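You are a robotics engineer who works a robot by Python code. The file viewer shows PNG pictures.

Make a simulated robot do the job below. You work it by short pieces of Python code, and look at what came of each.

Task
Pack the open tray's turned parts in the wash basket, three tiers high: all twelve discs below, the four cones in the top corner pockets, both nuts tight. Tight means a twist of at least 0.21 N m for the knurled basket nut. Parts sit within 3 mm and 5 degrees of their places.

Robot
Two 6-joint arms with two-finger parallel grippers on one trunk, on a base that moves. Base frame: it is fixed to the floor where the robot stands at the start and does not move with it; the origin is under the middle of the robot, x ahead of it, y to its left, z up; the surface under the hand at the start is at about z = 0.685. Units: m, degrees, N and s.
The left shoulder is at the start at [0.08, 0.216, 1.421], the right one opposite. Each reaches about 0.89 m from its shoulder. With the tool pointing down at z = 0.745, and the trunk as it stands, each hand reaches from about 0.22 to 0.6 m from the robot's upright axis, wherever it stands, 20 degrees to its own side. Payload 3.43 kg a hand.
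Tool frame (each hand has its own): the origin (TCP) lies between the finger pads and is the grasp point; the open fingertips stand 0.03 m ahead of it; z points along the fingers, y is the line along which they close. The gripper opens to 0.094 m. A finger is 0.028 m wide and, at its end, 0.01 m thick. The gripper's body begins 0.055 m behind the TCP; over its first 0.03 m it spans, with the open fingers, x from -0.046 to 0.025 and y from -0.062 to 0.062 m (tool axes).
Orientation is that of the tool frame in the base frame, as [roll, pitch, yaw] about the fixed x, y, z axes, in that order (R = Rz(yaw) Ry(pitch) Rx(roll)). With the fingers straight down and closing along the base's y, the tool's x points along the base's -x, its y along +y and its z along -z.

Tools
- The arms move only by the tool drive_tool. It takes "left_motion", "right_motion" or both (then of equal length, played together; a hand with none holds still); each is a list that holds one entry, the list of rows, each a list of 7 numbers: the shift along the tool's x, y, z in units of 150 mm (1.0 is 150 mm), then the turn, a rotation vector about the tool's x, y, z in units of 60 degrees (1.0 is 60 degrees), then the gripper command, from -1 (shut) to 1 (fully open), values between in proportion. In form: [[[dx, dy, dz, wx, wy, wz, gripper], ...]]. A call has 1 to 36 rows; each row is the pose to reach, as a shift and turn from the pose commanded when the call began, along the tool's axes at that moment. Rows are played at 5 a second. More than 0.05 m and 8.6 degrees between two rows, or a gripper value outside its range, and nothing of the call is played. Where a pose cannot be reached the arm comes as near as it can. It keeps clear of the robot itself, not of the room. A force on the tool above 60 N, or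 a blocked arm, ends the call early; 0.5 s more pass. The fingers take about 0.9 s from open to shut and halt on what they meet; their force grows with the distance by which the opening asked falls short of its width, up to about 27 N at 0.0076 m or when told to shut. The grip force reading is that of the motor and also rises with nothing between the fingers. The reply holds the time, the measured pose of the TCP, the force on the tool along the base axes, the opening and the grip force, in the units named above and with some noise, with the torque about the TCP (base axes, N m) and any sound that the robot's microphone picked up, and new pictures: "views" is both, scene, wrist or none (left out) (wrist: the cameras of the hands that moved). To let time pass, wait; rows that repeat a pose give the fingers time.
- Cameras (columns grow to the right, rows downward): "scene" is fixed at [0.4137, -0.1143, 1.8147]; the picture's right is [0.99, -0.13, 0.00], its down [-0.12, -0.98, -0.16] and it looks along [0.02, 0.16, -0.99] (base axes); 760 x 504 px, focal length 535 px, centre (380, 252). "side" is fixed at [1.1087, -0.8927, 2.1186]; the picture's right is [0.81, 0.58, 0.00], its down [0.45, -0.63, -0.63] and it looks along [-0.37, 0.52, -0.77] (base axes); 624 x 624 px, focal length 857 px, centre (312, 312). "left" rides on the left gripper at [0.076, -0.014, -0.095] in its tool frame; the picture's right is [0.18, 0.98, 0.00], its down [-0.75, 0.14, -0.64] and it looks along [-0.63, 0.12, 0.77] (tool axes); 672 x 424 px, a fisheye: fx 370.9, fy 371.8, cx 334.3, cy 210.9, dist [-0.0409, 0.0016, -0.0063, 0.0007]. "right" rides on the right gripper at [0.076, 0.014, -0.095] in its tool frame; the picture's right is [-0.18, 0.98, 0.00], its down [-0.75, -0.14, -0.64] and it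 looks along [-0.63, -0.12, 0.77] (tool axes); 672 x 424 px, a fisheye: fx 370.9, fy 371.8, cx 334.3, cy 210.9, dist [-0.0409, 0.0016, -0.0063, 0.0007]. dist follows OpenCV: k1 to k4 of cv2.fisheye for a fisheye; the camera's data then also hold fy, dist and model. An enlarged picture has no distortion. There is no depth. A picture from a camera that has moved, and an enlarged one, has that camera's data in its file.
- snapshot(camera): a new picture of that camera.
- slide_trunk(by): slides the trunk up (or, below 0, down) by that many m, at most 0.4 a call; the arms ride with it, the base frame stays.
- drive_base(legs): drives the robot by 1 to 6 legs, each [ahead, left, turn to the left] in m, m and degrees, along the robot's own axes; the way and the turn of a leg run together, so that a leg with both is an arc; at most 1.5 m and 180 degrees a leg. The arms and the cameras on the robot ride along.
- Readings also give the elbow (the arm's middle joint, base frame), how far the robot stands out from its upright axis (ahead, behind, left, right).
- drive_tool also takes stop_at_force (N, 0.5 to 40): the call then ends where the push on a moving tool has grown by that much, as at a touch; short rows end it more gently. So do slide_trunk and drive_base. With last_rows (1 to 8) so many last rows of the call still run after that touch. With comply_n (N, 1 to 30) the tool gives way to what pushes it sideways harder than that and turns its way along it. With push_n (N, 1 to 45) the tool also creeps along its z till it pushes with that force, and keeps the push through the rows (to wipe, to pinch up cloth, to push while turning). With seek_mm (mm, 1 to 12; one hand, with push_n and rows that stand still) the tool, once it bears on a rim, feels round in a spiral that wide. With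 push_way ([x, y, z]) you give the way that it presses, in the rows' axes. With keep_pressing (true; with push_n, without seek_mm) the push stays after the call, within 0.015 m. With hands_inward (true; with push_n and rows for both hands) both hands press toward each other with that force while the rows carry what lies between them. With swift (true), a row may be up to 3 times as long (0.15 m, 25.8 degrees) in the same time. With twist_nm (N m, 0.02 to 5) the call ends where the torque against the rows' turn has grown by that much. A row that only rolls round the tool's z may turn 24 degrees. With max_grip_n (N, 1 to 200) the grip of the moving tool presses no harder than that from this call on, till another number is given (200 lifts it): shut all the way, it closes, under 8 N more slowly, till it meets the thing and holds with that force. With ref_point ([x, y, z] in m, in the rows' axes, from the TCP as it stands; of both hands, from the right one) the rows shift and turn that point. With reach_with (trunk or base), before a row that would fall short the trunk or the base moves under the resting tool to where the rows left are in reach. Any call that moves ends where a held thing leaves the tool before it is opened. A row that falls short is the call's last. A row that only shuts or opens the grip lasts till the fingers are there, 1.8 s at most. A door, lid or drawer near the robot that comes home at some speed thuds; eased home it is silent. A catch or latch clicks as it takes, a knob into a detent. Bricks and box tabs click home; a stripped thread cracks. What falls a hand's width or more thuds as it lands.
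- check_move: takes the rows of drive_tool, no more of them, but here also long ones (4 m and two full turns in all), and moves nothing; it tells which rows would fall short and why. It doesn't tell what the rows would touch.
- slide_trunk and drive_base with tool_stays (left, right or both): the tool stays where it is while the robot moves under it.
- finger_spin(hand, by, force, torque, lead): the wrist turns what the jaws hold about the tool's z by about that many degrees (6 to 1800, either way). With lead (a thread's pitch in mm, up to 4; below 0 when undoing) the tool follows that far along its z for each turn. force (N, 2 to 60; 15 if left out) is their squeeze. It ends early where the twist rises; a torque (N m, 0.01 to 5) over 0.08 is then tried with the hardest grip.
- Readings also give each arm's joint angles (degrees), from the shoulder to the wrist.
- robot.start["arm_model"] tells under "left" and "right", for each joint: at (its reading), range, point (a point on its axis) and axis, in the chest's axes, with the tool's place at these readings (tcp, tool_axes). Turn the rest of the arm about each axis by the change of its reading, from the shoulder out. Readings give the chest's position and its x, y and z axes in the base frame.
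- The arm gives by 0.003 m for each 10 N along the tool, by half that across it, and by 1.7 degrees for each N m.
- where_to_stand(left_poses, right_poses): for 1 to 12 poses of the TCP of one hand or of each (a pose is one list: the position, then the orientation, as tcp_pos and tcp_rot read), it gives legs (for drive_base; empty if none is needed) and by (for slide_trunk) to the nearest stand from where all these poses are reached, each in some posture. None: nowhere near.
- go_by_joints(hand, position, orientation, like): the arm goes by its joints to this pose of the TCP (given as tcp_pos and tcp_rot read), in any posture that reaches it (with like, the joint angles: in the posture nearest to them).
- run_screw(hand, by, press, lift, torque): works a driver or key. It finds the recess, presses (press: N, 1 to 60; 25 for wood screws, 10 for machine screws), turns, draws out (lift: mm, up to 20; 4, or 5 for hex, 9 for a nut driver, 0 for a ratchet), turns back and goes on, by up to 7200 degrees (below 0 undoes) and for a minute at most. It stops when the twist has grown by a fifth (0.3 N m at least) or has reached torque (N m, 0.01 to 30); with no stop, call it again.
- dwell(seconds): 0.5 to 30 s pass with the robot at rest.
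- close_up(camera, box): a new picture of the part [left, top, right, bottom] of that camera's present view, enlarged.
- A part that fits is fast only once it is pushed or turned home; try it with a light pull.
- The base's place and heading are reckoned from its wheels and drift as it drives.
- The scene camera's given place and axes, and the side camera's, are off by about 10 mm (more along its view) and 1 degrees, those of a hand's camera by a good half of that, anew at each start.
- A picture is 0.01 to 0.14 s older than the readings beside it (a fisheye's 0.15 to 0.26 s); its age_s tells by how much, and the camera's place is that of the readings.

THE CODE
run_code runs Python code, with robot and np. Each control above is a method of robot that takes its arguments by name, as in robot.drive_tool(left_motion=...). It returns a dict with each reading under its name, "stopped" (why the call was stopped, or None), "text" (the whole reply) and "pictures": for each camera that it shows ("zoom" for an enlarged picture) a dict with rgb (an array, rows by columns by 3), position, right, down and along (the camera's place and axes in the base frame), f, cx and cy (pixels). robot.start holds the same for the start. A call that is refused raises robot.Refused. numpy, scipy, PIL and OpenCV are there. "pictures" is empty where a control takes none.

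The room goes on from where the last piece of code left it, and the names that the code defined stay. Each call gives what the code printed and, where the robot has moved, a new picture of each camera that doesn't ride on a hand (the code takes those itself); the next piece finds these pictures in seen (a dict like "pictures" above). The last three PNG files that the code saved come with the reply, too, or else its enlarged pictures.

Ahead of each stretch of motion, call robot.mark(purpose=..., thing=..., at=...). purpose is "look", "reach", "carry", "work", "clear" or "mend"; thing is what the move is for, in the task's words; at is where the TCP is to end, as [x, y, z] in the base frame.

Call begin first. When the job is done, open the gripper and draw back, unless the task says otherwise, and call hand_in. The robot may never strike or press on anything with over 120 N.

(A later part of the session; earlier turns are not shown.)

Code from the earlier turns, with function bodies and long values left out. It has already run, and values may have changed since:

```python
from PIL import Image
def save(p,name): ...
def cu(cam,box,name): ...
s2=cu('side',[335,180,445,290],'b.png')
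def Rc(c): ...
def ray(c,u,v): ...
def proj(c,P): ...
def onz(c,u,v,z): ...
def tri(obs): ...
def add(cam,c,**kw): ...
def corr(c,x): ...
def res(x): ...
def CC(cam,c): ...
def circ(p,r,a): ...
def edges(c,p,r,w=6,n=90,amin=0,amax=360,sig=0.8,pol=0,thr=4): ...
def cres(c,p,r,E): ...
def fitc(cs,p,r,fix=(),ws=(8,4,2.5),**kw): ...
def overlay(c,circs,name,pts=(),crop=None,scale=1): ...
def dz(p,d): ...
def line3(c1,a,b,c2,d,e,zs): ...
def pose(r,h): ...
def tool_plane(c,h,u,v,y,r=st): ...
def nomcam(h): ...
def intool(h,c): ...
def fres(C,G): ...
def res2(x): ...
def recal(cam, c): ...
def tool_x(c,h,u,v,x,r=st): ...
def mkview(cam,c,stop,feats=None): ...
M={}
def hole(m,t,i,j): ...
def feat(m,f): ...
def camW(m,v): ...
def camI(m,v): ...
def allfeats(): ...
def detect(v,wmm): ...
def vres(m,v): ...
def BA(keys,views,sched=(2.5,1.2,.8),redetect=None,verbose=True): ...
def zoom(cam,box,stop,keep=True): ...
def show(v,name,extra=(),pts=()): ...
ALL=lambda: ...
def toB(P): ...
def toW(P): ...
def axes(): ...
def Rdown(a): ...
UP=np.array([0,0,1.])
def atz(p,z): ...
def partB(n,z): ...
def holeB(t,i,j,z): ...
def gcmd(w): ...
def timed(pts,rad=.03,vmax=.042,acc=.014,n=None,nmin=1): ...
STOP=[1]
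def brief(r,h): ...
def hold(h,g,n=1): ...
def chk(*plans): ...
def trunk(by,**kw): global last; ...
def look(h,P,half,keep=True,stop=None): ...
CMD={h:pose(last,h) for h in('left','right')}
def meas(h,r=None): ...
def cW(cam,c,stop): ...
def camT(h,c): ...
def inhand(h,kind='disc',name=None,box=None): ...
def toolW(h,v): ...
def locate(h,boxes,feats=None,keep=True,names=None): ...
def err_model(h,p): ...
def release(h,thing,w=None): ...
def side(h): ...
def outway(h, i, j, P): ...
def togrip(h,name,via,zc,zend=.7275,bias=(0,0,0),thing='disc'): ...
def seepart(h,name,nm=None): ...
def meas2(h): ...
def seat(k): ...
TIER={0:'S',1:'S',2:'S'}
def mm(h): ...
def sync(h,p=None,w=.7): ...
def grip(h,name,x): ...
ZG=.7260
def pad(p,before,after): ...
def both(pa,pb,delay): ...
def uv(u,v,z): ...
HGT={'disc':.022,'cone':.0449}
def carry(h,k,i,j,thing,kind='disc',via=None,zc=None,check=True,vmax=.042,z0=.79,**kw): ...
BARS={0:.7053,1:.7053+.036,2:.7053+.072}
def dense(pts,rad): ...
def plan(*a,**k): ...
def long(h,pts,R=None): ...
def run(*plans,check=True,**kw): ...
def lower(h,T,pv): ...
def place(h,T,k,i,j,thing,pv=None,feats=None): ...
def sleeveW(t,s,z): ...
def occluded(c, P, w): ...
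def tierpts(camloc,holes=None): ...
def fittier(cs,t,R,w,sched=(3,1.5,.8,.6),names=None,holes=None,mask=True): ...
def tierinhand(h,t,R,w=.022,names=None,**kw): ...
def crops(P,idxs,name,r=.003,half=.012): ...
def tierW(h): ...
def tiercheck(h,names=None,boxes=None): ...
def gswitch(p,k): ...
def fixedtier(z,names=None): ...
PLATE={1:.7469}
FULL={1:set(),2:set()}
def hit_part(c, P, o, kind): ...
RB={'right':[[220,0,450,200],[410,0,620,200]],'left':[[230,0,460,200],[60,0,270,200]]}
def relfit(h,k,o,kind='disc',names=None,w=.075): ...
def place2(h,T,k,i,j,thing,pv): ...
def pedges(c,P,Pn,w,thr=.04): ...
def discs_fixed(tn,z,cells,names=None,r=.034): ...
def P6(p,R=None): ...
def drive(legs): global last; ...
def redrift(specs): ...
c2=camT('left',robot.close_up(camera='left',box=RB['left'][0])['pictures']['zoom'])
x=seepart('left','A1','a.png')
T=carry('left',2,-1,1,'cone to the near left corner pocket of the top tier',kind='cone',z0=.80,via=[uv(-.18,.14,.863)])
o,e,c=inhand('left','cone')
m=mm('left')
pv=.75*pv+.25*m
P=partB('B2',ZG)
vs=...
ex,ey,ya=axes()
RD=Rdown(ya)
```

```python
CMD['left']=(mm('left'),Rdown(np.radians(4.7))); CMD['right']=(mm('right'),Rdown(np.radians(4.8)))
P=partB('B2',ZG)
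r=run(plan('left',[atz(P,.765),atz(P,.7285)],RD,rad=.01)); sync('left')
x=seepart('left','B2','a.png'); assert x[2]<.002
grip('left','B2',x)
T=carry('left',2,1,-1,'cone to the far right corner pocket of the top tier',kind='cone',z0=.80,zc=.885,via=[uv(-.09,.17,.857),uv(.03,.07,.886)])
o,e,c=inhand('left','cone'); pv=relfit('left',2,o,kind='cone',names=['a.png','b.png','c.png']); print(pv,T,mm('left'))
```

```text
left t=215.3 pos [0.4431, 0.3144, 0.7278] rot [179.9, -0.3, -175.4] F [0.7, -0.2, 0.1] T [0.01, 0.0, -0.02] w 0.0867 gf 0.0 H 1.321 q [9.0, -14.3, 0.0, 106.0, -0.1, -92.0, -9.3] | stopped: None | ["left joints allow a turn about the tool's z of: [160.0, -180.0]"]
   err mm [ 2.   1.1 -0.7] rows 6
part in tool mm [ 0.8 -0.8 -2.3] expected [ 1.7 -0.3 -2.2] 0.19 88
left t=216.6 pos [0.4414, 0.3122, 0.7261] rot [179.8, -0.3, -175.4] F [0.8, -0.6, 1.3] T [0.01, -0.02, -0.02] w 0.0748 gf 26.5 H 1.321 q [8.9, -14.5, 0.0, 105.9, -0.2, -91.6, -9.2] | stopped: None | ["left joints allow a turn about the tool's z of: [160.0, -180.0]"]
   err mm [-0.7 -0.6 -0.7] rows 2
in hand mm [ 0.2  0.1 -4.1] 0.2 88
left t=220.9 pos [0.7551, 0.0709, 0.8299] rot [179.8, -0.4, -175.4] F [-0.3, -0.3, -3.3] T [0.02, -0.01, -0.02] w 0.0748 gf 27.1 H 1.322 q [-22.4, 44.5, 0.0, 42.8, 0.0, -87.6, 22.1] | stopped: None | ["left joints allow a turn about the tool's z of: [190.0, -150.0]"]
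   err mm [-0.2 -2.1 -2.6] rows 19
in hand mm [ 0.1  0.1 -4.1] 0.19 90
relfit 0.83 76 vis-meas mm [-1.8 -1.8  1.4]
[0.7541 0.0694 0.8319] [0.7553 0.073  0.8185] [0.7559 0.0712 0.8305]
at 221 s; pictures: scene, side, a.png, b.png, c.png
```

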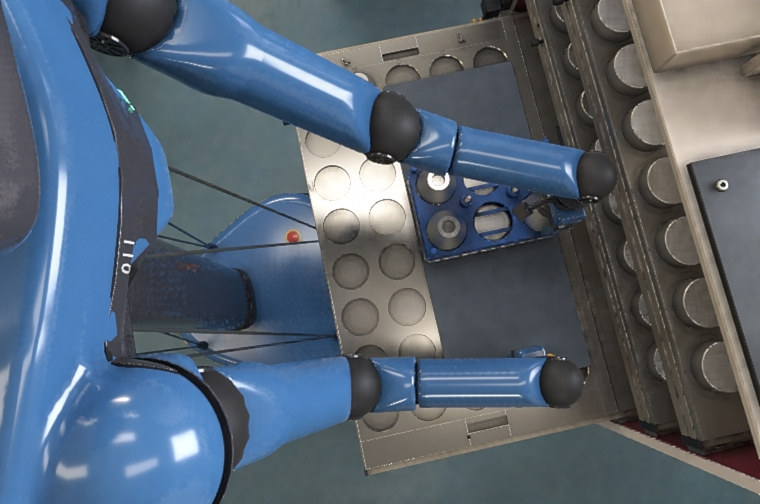

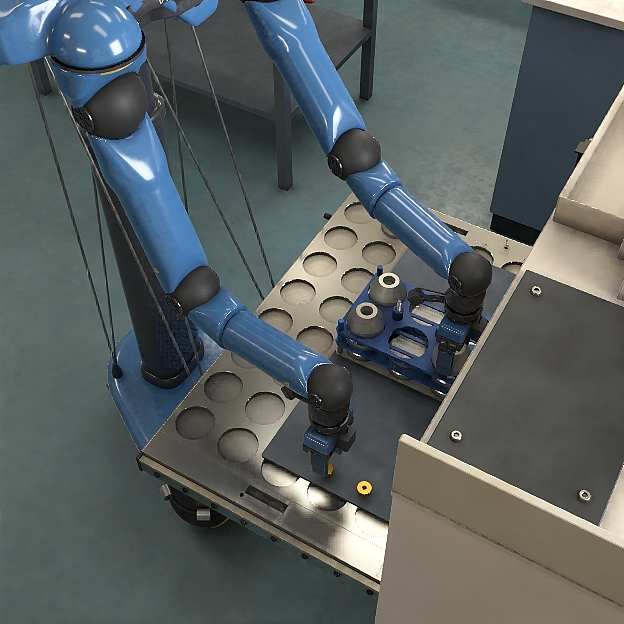

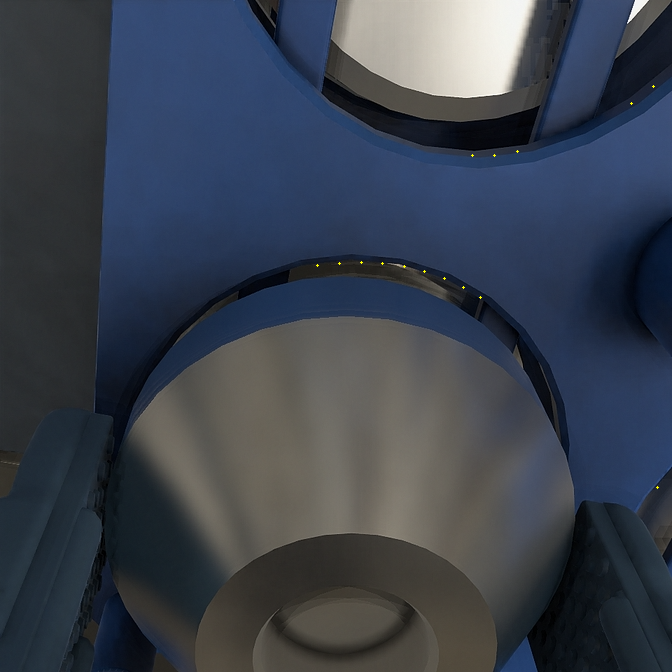

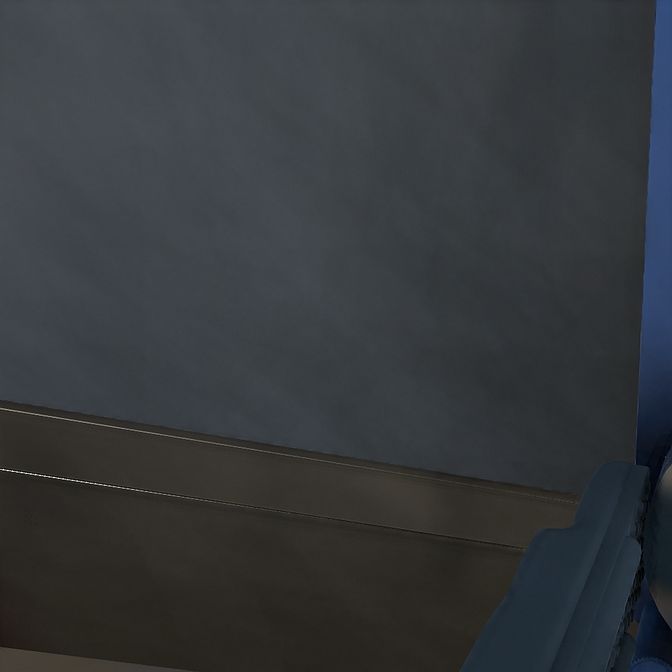

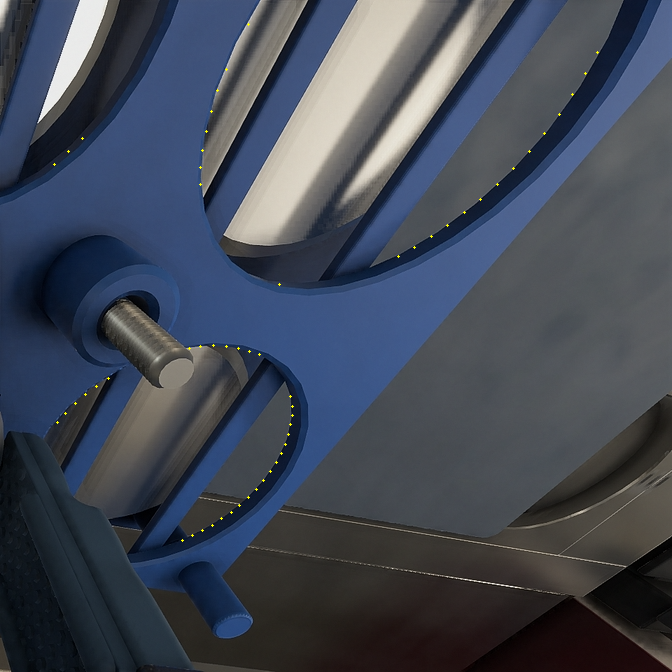

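```python
CMD['left']=(np.array([.7543,.0696,.8312]),RD)
r=run(plan('left',[atz(T,T[2]+.009)],RD,vmax=.002,acc=.002))
pv=relfit('left',2,o,kind='cone',names=['a.png']); print(pv,T,mm('left'))
```

```text
left t=221.7 pos [0.7555, 0.0732, 0.8261] rot [179.8, -0.4, -175.4] F [0.5, -1.0, -3.6] T [-0.02, 0.0, -0.02] w 0.0748 gf 26.7 H 1.322 q [-22.0, 44.8, 0.0, 41.4, 0.0, -86.6, 21.8] | stopped: None | ["left joints allow a turn about the tool's z of: [190.0, -150.0]"]
   err mm [ 0.2  0.2 -1.4] rows 3
relfit 0.76 77 vis-meas mm [-1.5 -1.5  1.8]
[0.7548 0.0715 0.8278] [0.7553 0.073  0.8185] [0.7564 0.073  0.826 ]
at 222 s; pictures: scene, side, a.png
```

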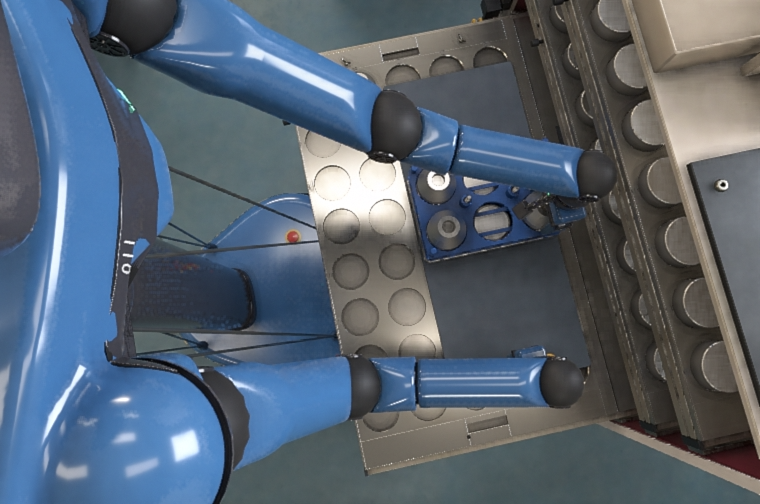

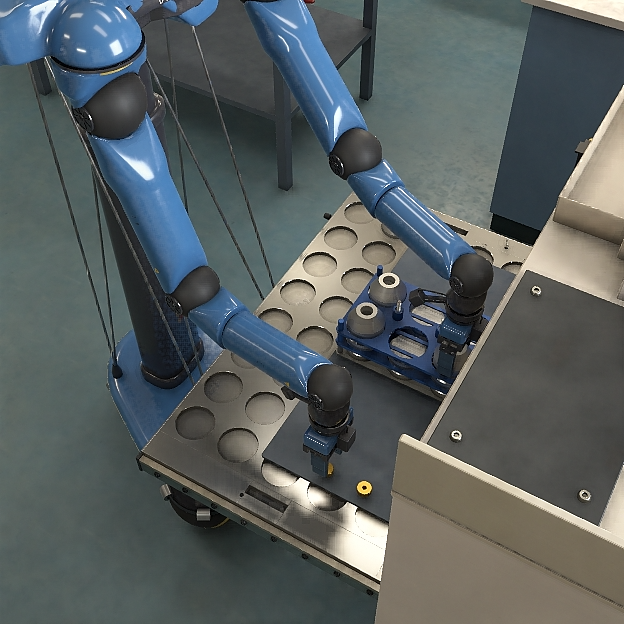

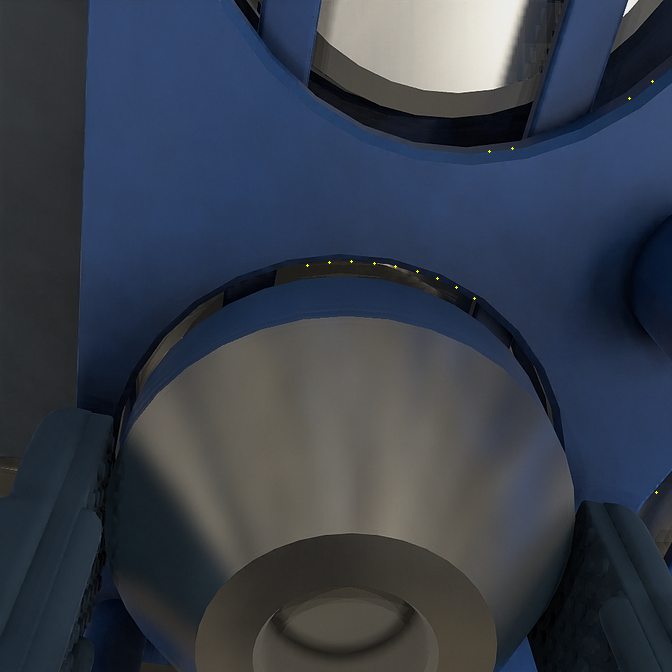

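```python
CMD['left']=(np.array([.7550,.0722,.8270]),RD)
r=run(plan('left',[T-UP*.001],RD,vmax=.003,acc=.0015),stop_at_force=6); m=mm('left'); print(m-T)
assert m[2]-T[2]<.002
release('left','cone in the far right corner pocket'); FULL[2].add((1,-1))
M['drift']=M['drift']+np.array([-.0008,-.0008,0])
togrip('left','B1',[uv(.07,.06,.876)],.876,zend=.7285,thing='cone')
x=seepart('left','B1','a.png'); assert x[2]<.002
grip('left','B1',x)
T=carry('left',2,1,1,'cone to the far left corner pocket of the top tier',kind='cone',z0=.79,via=[uv(-.02,.17,.863)])
o,e,c=inhand('left','cone'); pv=relfit('left',2,o,kind='cone',names=['a.png','b.png','x.png']); print(pv,T,mm('left'))
```

```text
left t=222.9 pos [0.7564, 0.0758, 0.8188] rot [179.8, -0.4, -175.4] F [-1.2, 1.0, 0.2] T [0.02, 0.1, -0.05] w 0.0748 gf 27.3 H 1.321 q [-21.9, 45.9, 0.0, 37.8, 0.0, -84.1, 21.6] | stopped: None | ["left joints allow a turn about the tool's z of: [190.0, -150.0]"]
   err mm [1.1 2.8 1.3] rows 5
[0.002  0.0024 0.0003]
left t=223.7 pos [0.7569, 0.0741, 0.8167] rot [179.8, -0.4, -175.4] F [-0.2, 0.2, 0.6] T [0.0, 0.0, 0.0] w 0.0869 gf 0.1 H 1.321 q [-21.9, 46.0, 0.0, 37.2, 0.0, -83.7, 21.6] | stopped: None | ["left joints allow a turn about the tool's z of: [190.0, -150.0]"]
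   err mm [ 1.6  1.1 -0.8] rows 1
left t=228.0 pos [0.4343, 0.413, 0.7385] rot [177.8, -0.5, -175.2] F [-1.3, -3.5, 22.8] T [1.06, 0.38, 0.16] w 0.0863 gf 0.1 H 1.321 q [27.3, -9.4, 0.0, 103.5, -2.2, -93.6, -27.5] | stopped: None | ["left joints allow a turn about the tool's z of: [140.0, -200.0]"]
   err mm [ 0.1  1.2 10. ] rows 20
part in tool mm [ 1.2 -2.9  9.8] expected [ 1.  -1.   5.2] 0.74 64
Traceback (most recent call last):
  File "code75", line 8, in <module>
    x=seepart('left','B1','a.png'); assert x[2]<.002
                                           ^^^^^^^^^
AssertionError
at 228 s; pictures: scene, side, a.png
```

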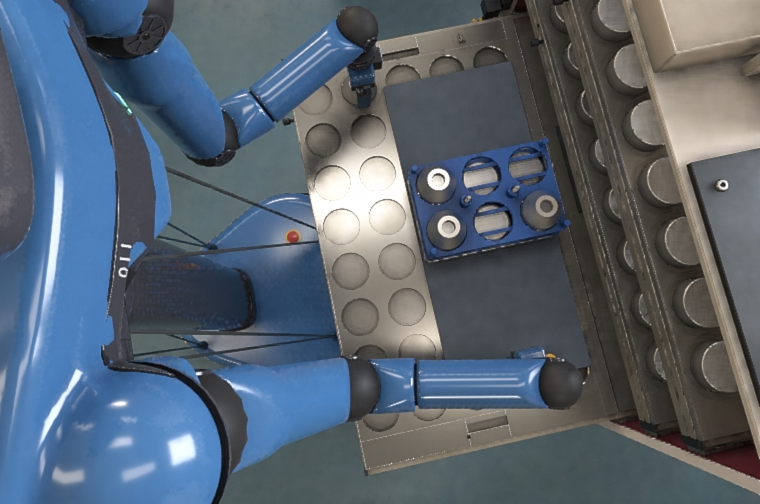

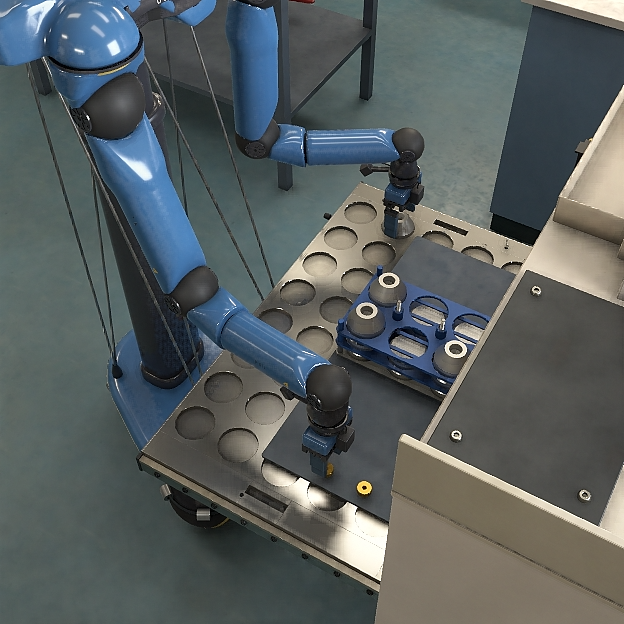

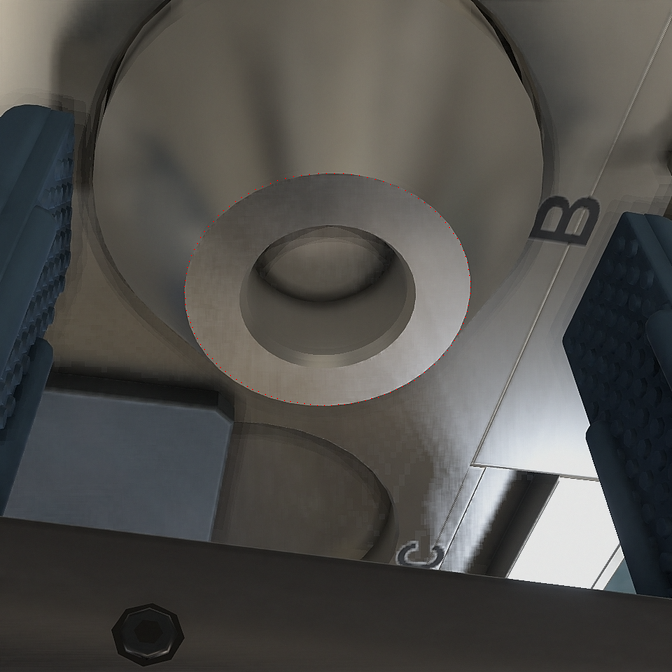

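```python
CMD['left']=(partB('B1',.7285),RD)
robot.mark(purpose='mend',thing='cone (finger landed on the wing screw beside it)',at=partB('B1',.752).tolist())
r=run(plan('left',[partB('B1',.752)],RD,vmax=.012)); sync('left')
w1=zoom('left',[400,40,600,230],STOP[0],False); save(w1['c'],'a.png')
x=seepart('left','B1')
w2=zoom('scene',[325,40,385,100],0,False); save(w2['c'],'b.png')
w3=zoom('side',[375,180,435,240],0,False); save(w3['c'],'c.png')
```

```text
left t=229.2 pos [0.4357, 0.415, 0.7551] rot [179.8, -0.4, -175.5] F [-0.7, 0.6, 0.1] T [0.03, -0.04, 0.0] w 0.0870 gf 0.2 H 1.321 q [28.5, -9.1, 0.0, 106.2, -0.4, -97.4, -28.9] | stopped: None | ["left joints allow a turn about the tool's z of: [140.0, -200.0]"]
   err mm [1.5 3.2 3.1] rows 4
part in tool mm [ 1.9 -2.5 23.8] expected [ 1.4 -1.9 23.9] 0.22 88
at 229 s; pictures: scene, side, a.png, b.png, c.png
```

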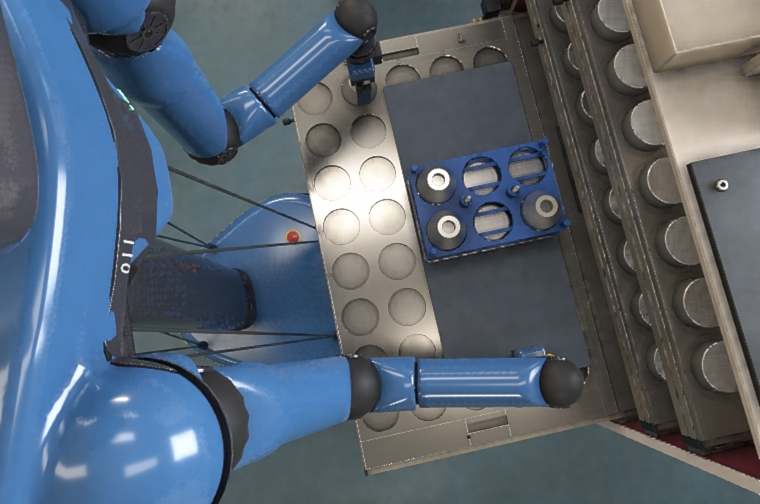

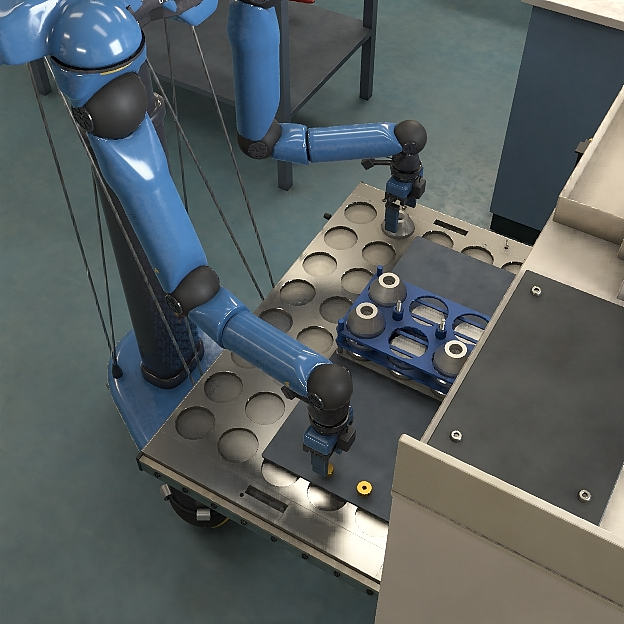

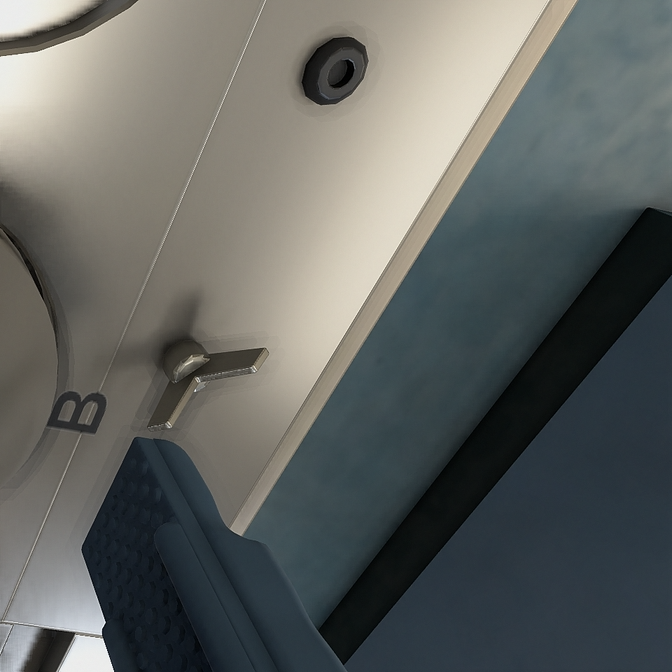

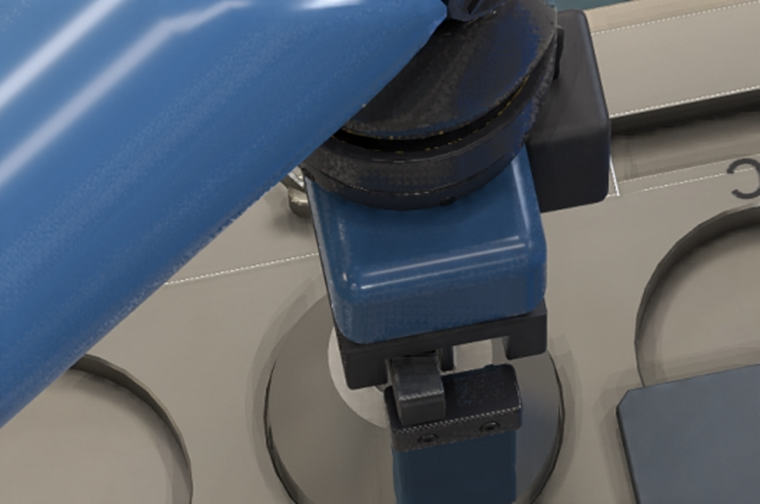

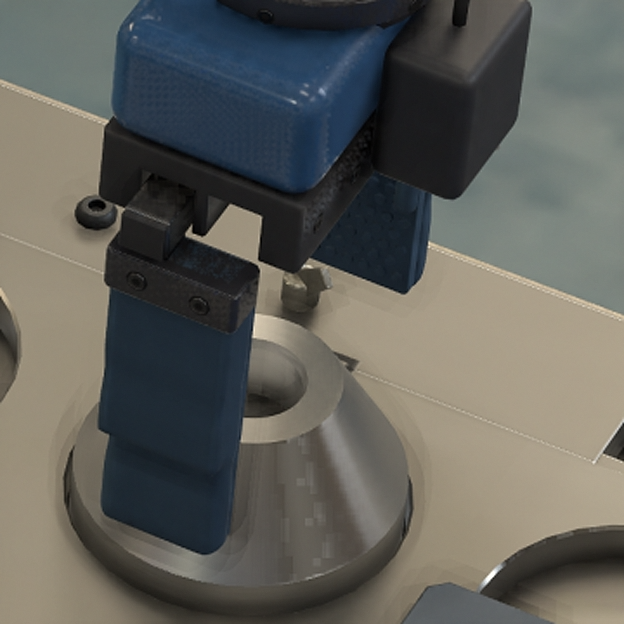

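```python
Pw,e_=tri([(camW(M,w1),161,424),(camW(M,w3),326,272)]); d=toB(Pw)-partB('B1',.7); print(Pw,e_,d@ex,d@ey)
print('same tip in the start picture',proj(camW(M,mkview('side',s2,0)),Pw))
RD0=RD; RC=Rdown(ya-np.radians(25))
CMD['left']=(partB('B1',M['cone'][0])-RD@x,RD)
P=partB('B1',ZG); robot.mark(purpose='mend',thing='cone',at=P.tolist())
r=run(plan('left',[atz(P,.750),atz(P,.7275)],RC,rad=.002,rspan=(0,.45),vmax=.005,acc=.002),stop_at_force=5); sync('left')
x=seepart('left','B1','a.png')
w1=zoom('left',[400,20,600,230],STOP[0],False); save(w1['c'],'b.png')
```

```text
[0.4174 0.4687 0.7116] [np.float64(0.00020957424790326866), np.float64(0.00020220105091158687)] -0.007709842106411695 0.058317316636258894
same tip in the start picture [[404.8052 148.7756]]
left t=231.2 pos [0.4311, 0.411, 0.7264] rot [180.0, -0.5, 159.9] F [-0.3, -0.1, -0.6] T [0.01, -0.01, 0.01] w 0.0870 gf 0.0 H 1.321 q [28.2, -9.6, 0.0, 101.7, -0.4, -92.3, -53.3] | stopped: None | ["left joints allow a turn about the tool's z of: [110.0, -220.0]"]
   err mm [-3.1 -0.8 -1.1] rows 9
part in tool mm [-0.4 -0.1 -1.7] expected [-1.3  1.2 -3.3] 0.27 88
at 231 s; pictures: scene, side, a.png, b.png
```

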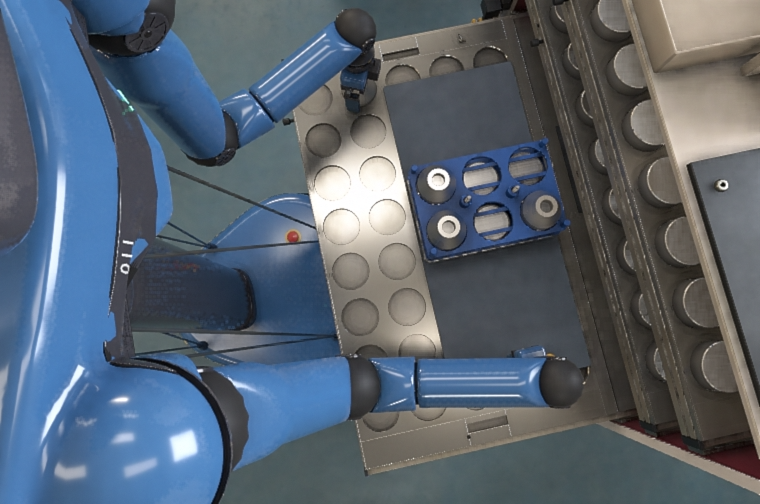

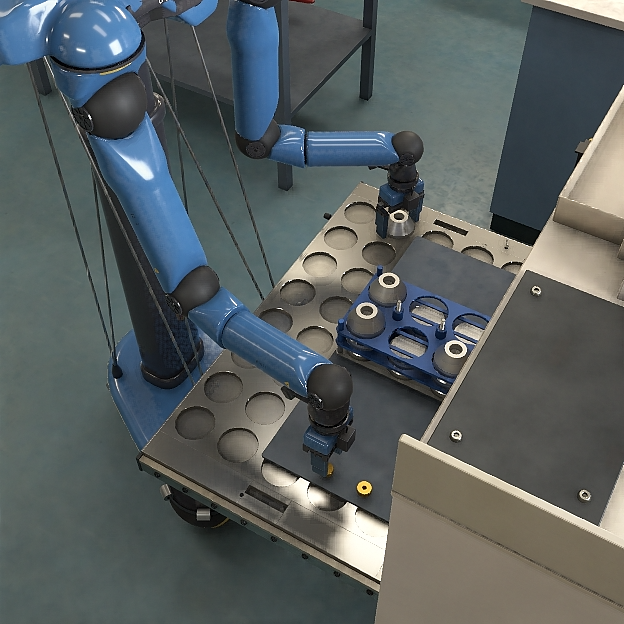

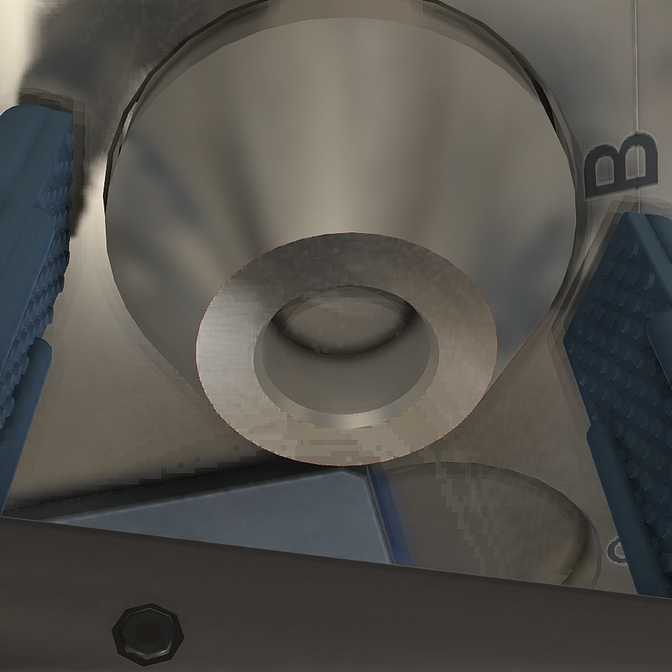

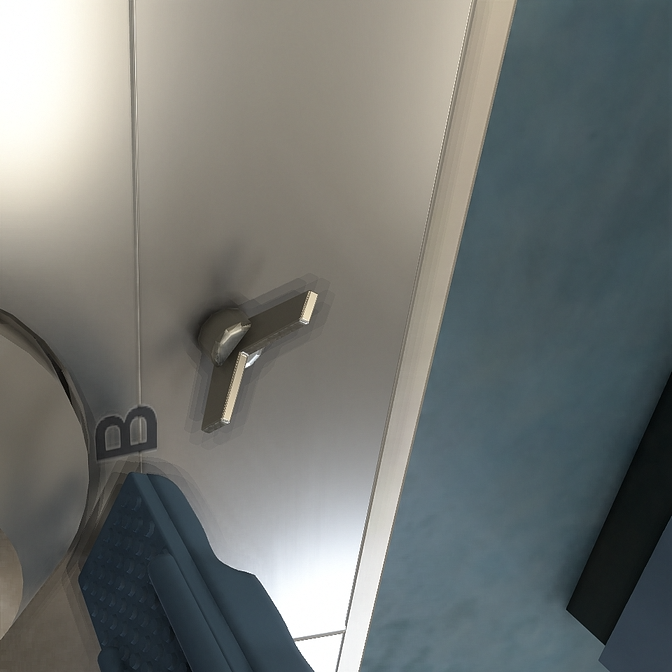

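```python
assert x[2]<.002
grip('left','B1',x)
o,e,c=inhand('left','cone'); assert e<.6
T=holeB('T3',1,1,BARS[2]+HGT['cone']+o[2])-RD[:,0]*o[0]-RD[:,1]*o[1]
robot.mark(purpose='carry',thing='cone to the far left corner pocket of the top tier',at=T.tolist())
r=run(plan('left',[atz(CMD['left'][0],.79),uv(-.02,.17,.863),atz(T,.863),T+UP*.014],RD,g=-1,rad=[(.02,.03),.04,(.02,.012)],rspan=(.2,.7)))
o,e,c=inhand('left','cone'); pv=relfit('left',2,o,kind='cone',names=['a.png','b.png','x.png']); print(pv,T,mm('left'))
```

```text
left t=232.6 pos [0.4313, 0.411, 0.7263] rot [-179.9, -0.5, 159.8] F [0.1, -0.7, 0.8] T [-0.14, 0.05, 0.0] w 0.0753 gf 26.8 H 1.321 q [28.2, -9.5, 0.0, 101.2, -0.4, -92.1, -53.3] | stopped: None | ["left joints allow a turn about the tool's z of: [110.0, -220.0]"]
   err mm [-1.7  0.1  1.1] rows 2
in hand mm [-0.7 -0.1 -5.4] 0.29 90
left t=236.5 pos [0.7484, 0.1668, 0.8289] rot [-180.0, -0.4, -175.2] F [-0.8, 0.6, -3.8] T [-0.03, -0.02, -0.01] w 0.0753 gf 27.0 H 1.321 q [-13.2, 37.2, 0.0, 55.8, 0.0, -93.3, 13.0] | stopped: None | ["left joints allow a turn about the tool's z of: [180.0, -160.0]"]
   err mm [ 1.2 -1.8 -2.3] rows 18
in hand mm [-0.8 -0.1 -5.4] 0.27 87
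relfit 0.63 30 vis-meas mm [0.5 1.5 0.6]
[0.7491 0.1685 0.8294] [0.7472 0.1686 0.8172] [0.7486 0.167  0.8288]
at 237 s; pictures: scene, side, a.png, b.png, x.png
```

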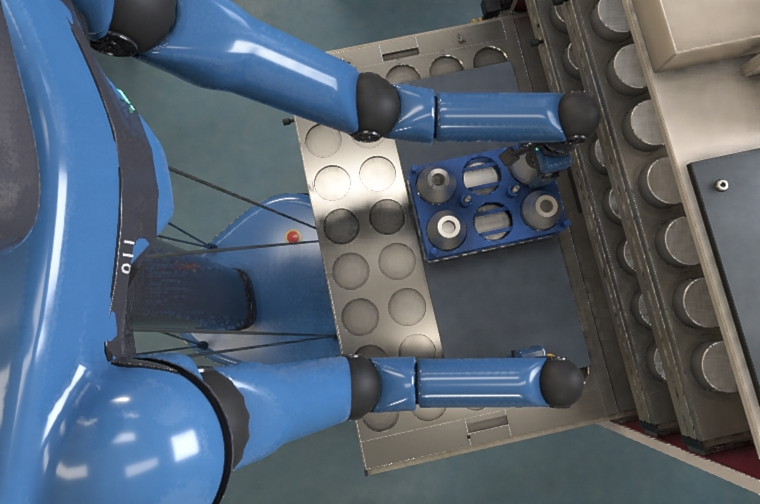

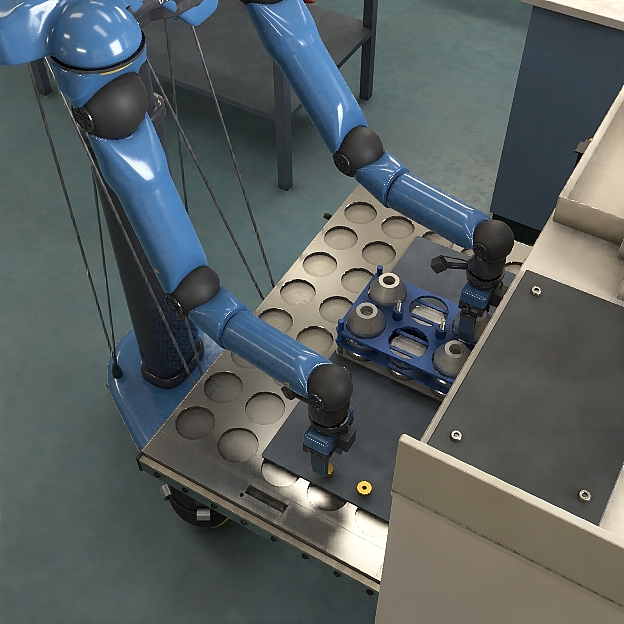

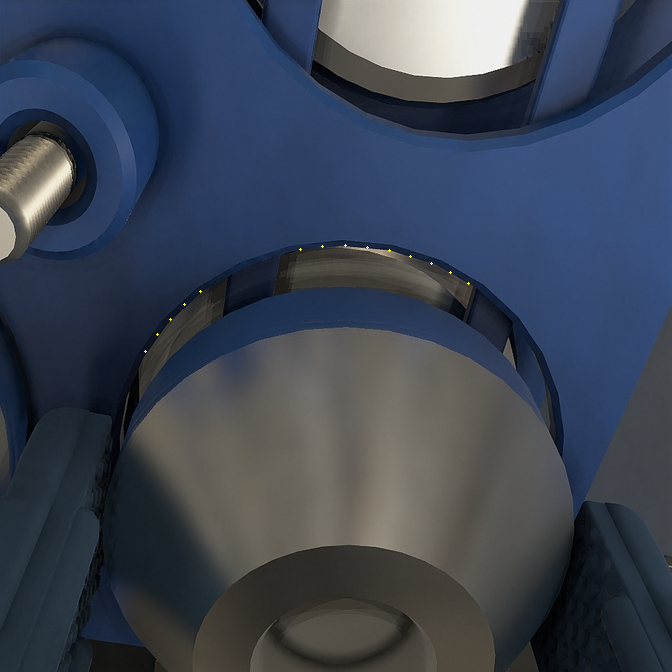

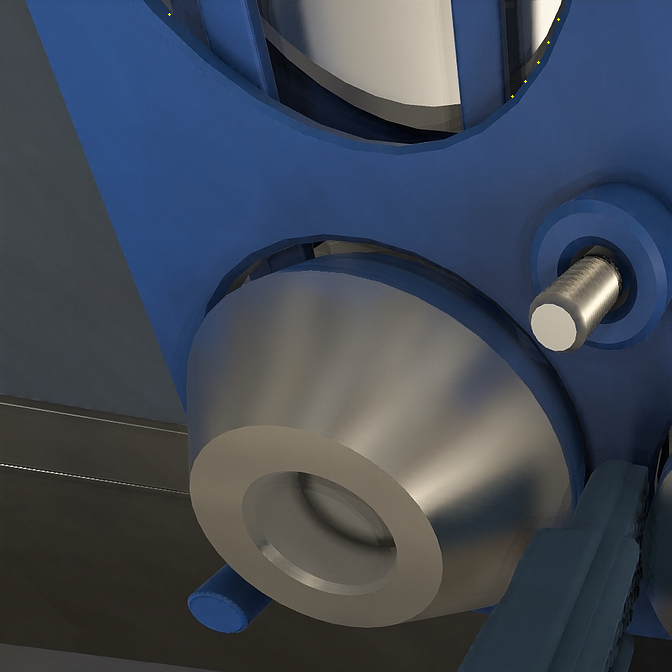

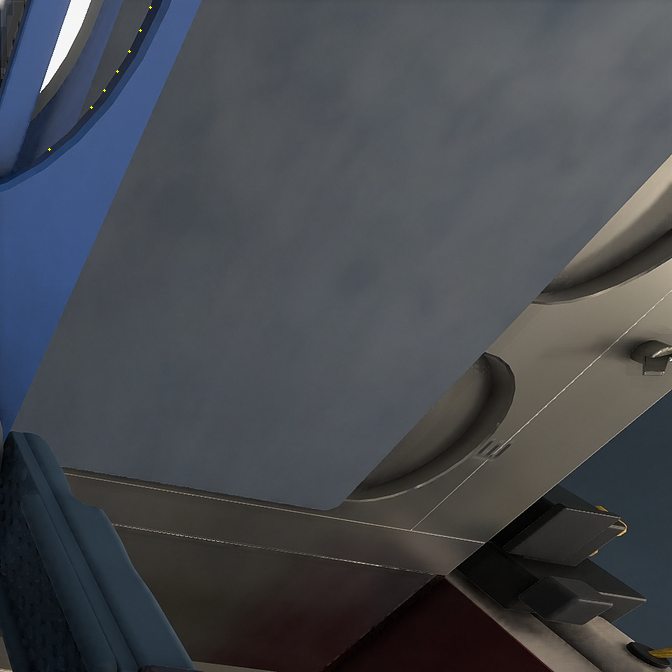

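```python
m=mm('left'); pv=.75*pv+.25*m; pv[2]=.8296
place2('left',T,2,1,1,'cone in the far left corner pocket',pv)
pl=plan('left',[atz(CMD['left'][0],.868),uv(.04,.15,.868),uv(-.12,.25,.845)],RD,g=1.,rad=[(.012,.025),.05]); gswitch(pl,5)
CMD['right']=(mm('right'),Rdown(np.radians(4.8)))
P=toB(np.r_[M['nut1'],.7355])
pr=plan('right',[atz(P,.76),P],RD,rad=.01)
pl,pr=both(pl,pr,len(pl['rows'])-len(pr['rows']))
robot.mark(purpose='reach',thing='first nut',at=P.tolist())
r=run(pl,pr); sync('left'); sync('right')
def nutfit(h='right',z0=.018,name=None,box=[270,130,400,260]):
    c=camT(h,robot.close_up(camera=h,box=box)['pictures']['zoom'])
    x,e,n=fitc([c],np.array([0,0,z0]),M['nut'][1],fix='r',ws=(30,14,6,3),thr=2)
    xb,eb,nb=fitc([c],x[:3],.0043,fix='z',ws=(10,5,3),thr=2)
    if name: overlay(c,[(x[:3],x[3]),(xb[:3],xb[3])],name)
    print('nut top in tool mm',(x[:3]*1e3).round(2),round(e,2),n,'bore',(xb*1e3).round(2),round(eb,2)); return x[:3],xb,c
x,xb,c=nutfit(name='a.png')
print('bottom',fitc([c],x+[0,0,.016],.0138,fix='xyr',ws=(20,8,4),amin=-30,amax=30,thr=2))
discs_fixed('T3',.7777+.0449,[(-1,-1),(-1,1),(1,-1),(1,1)],'b.png',r=.021)
```

```text
left t=237.7 pos [0.7468, 0.1679, 0.8173] rot [-179.9, -0.4, -175.2] F [0.6, 0.7, -0.6] T [-0.07, 0.1, 0.01] w 0.0753 gf 26.9 H 1.321 q [-13.1, 37.0, 0.0, 54.0, 0.1, -91.3, 12.9] | stopped: None | ["left joints allow a turn about the tool's z of: [180.0, -160.0]"]
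   err mm [-0.4 -0.7  1.1] rows 5
seat dz mm -0.1 xy [-0.2 -0.6]
left t=239.7 pos [0.7446, 0.17, 0.8172] rot [179.9, -0.4, -175.4] F [0.5, 0.0, -1.0] T [-0.02, 0.04, -0.03] w 0.0866 gf 0.1 H 1.321 q [-13.1, 36.8, 0.0, 54.2, 0.0, -91.5, 12.9] | stopped: None | ["left joints allow a turn about the tool's z of: [180.0, -160.0]"]
   err mm [-2.6  1.4  1. ] rows 1
left t=242.7 pos [0.5167, 0.3519, 0.8444] rot [179.9, -0.3, -175.3] F [0.2, -0.1, 0.3] T [0.01, 0.03, 0.02] w 0.0941 gf 0.0 H 1.321 q [12.4, 0.3, 0.0, 112.7, -0.1, -113.2, -12.6] | stopped: None | ["left joints allow a turn about the tool's z of: [160.0, -180.0]", "right joints allow a turn about the tool's z of: [180.0, -160.0]"]
   err mm [-0.3  0.2 -0.6] rows 14
right t=242.7 pos [0.6668, -0.2269, 0.7354] rot [180.0, -0.3, -175.2] F [0.4, 0.7, -0.5] T [-0.01, -0.03, -0.02] w 0.0435 gf 0.2 H 1.321 q [11.0, 14.9, 0.0, 74.5, 0.0, -89.8, -10.9] | stopped: None | ["left joints allow a turn about the tool's z of: [160.0, -180.0]", "right joints allow a turn about the tool's z of: [180.0, -160.0]"]
   err mm [ 0.7  1.  -0.1] rows 14
nut top in tool mm [-1.79 -0.43 19.32] 0.29 81 bore [-1.77 -0.43 19.32  4.44] 0.16
Traceback (most recent call last):
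  File "code79", line 18, in <module>
    print('bottom',fitc([c],x+[0,0,.016],.0138,fix='xyr',ws=(20,8,4),amin=-30,amax=30,thr=2))
                   ~~~~^^^^^^^^^^^^^^^^^^^^^^^^^^^^^^^^^^^^^^^^^^^^^^^^^^^^^^^^^^^^^^^^^^^^^
  File "code9", line 32, in fitc
    s=least_squares(f,x[free],loss='cauchy',f_scale=0.6,x_scale=1e-3); x[free]=s.x
  File "code9", line 31, in f
    return np.concatenate([cres(c,xx[:3],xx[3],E) for c,E in zip(cs,Es) if len(E)])
           ~~~~~~~~~~~~~~^^^^^^^^^^^^^^^^^^^^^^^^^^^^^^^^^^^^^^^^^^^^^^^^^^^^^^^^^^
ValueError: need at least one array to concatenate
at 243 s; pictures: scene, side, a.png
```

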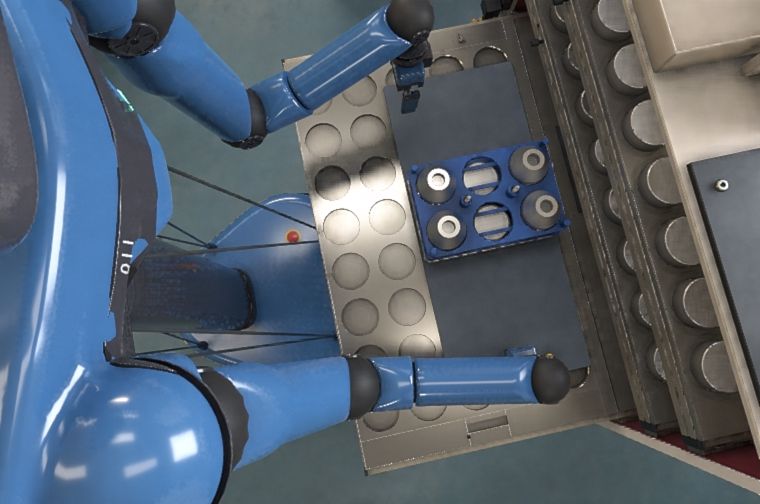

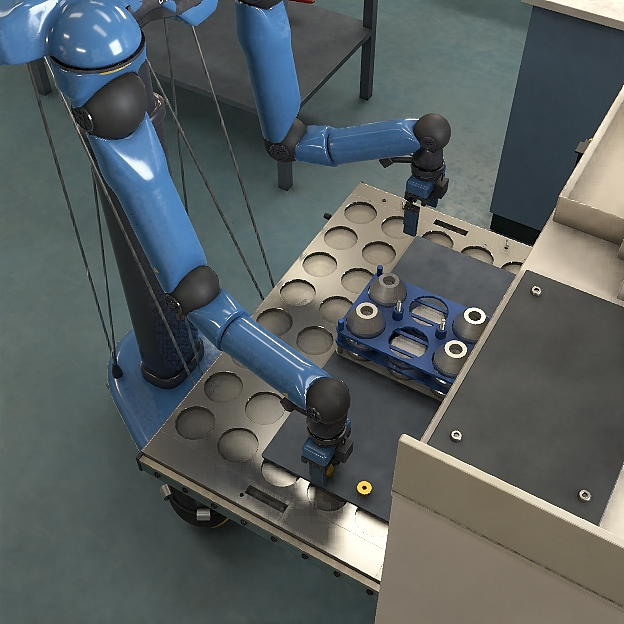

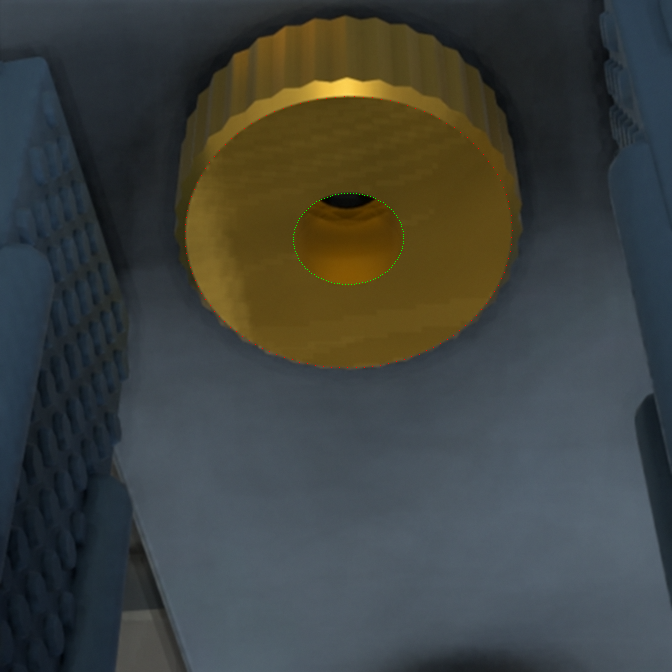

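```python
discs_fixed('T3',.7777+.0449,[(-1,-1),(-1,1),(1,-1),(1,1)],'b.png',r=.021)
c=camT('right',robot.close_up(camera='right',box=[290,115,385,210])['pictures']['zoom'])
for zt in (.0175,.0183,.0193):
    xx,e,n=fitc([c],np.array([-.001,-.0004,zt]),.0132,fix='z',ws=(20,8,3),thr=2); 
    xb,eb,nb=fitc([c],xx[:3]+[0,0,.013],xx[3]+.0007,fix='xyr',ws=(25,8,4),amin=-30,amax=30,thr=2); print(xx,e,xb,eb)
im=c['rgb'].astype(float); im=(255*(im/255)**.6).astype(np.uint8); Image.fromarray(im).resize((1000,1000),Image.BICUBIC).save('a.png')
```

```text
(-1, -1) off mm [-0.3  0.6  0.2] 0.17 180
(-1, 1) off mm [ 1.4 -0.3  0.3] 0.18 180
(1, -1) off mm [0.8 0.6 0.2] 0.27 180
(1, 1) off mm [-0.4 -0.3  0.2] 0.28 180
[-0.0005 -0.0002  0.0175  0.0129] 0.3510534936160398 [-0.0005 -0.0002  0.0286  0.0136] 1.3295935965682841
[-0.0011 -0.0003  0.0183  0.013 ] 0.357599342893655 [-0.0011 -0.0003  0.0294  0.0137] 1.3106120054136445
[-0.0018 -0.0004  0.0193  0.0131] 0.33910264616513075 [-0.0018 -0.0004  0.0306  0.0138] 1.2944955182284086
at 243 s; pictures: x.png, b.png, a.png
```

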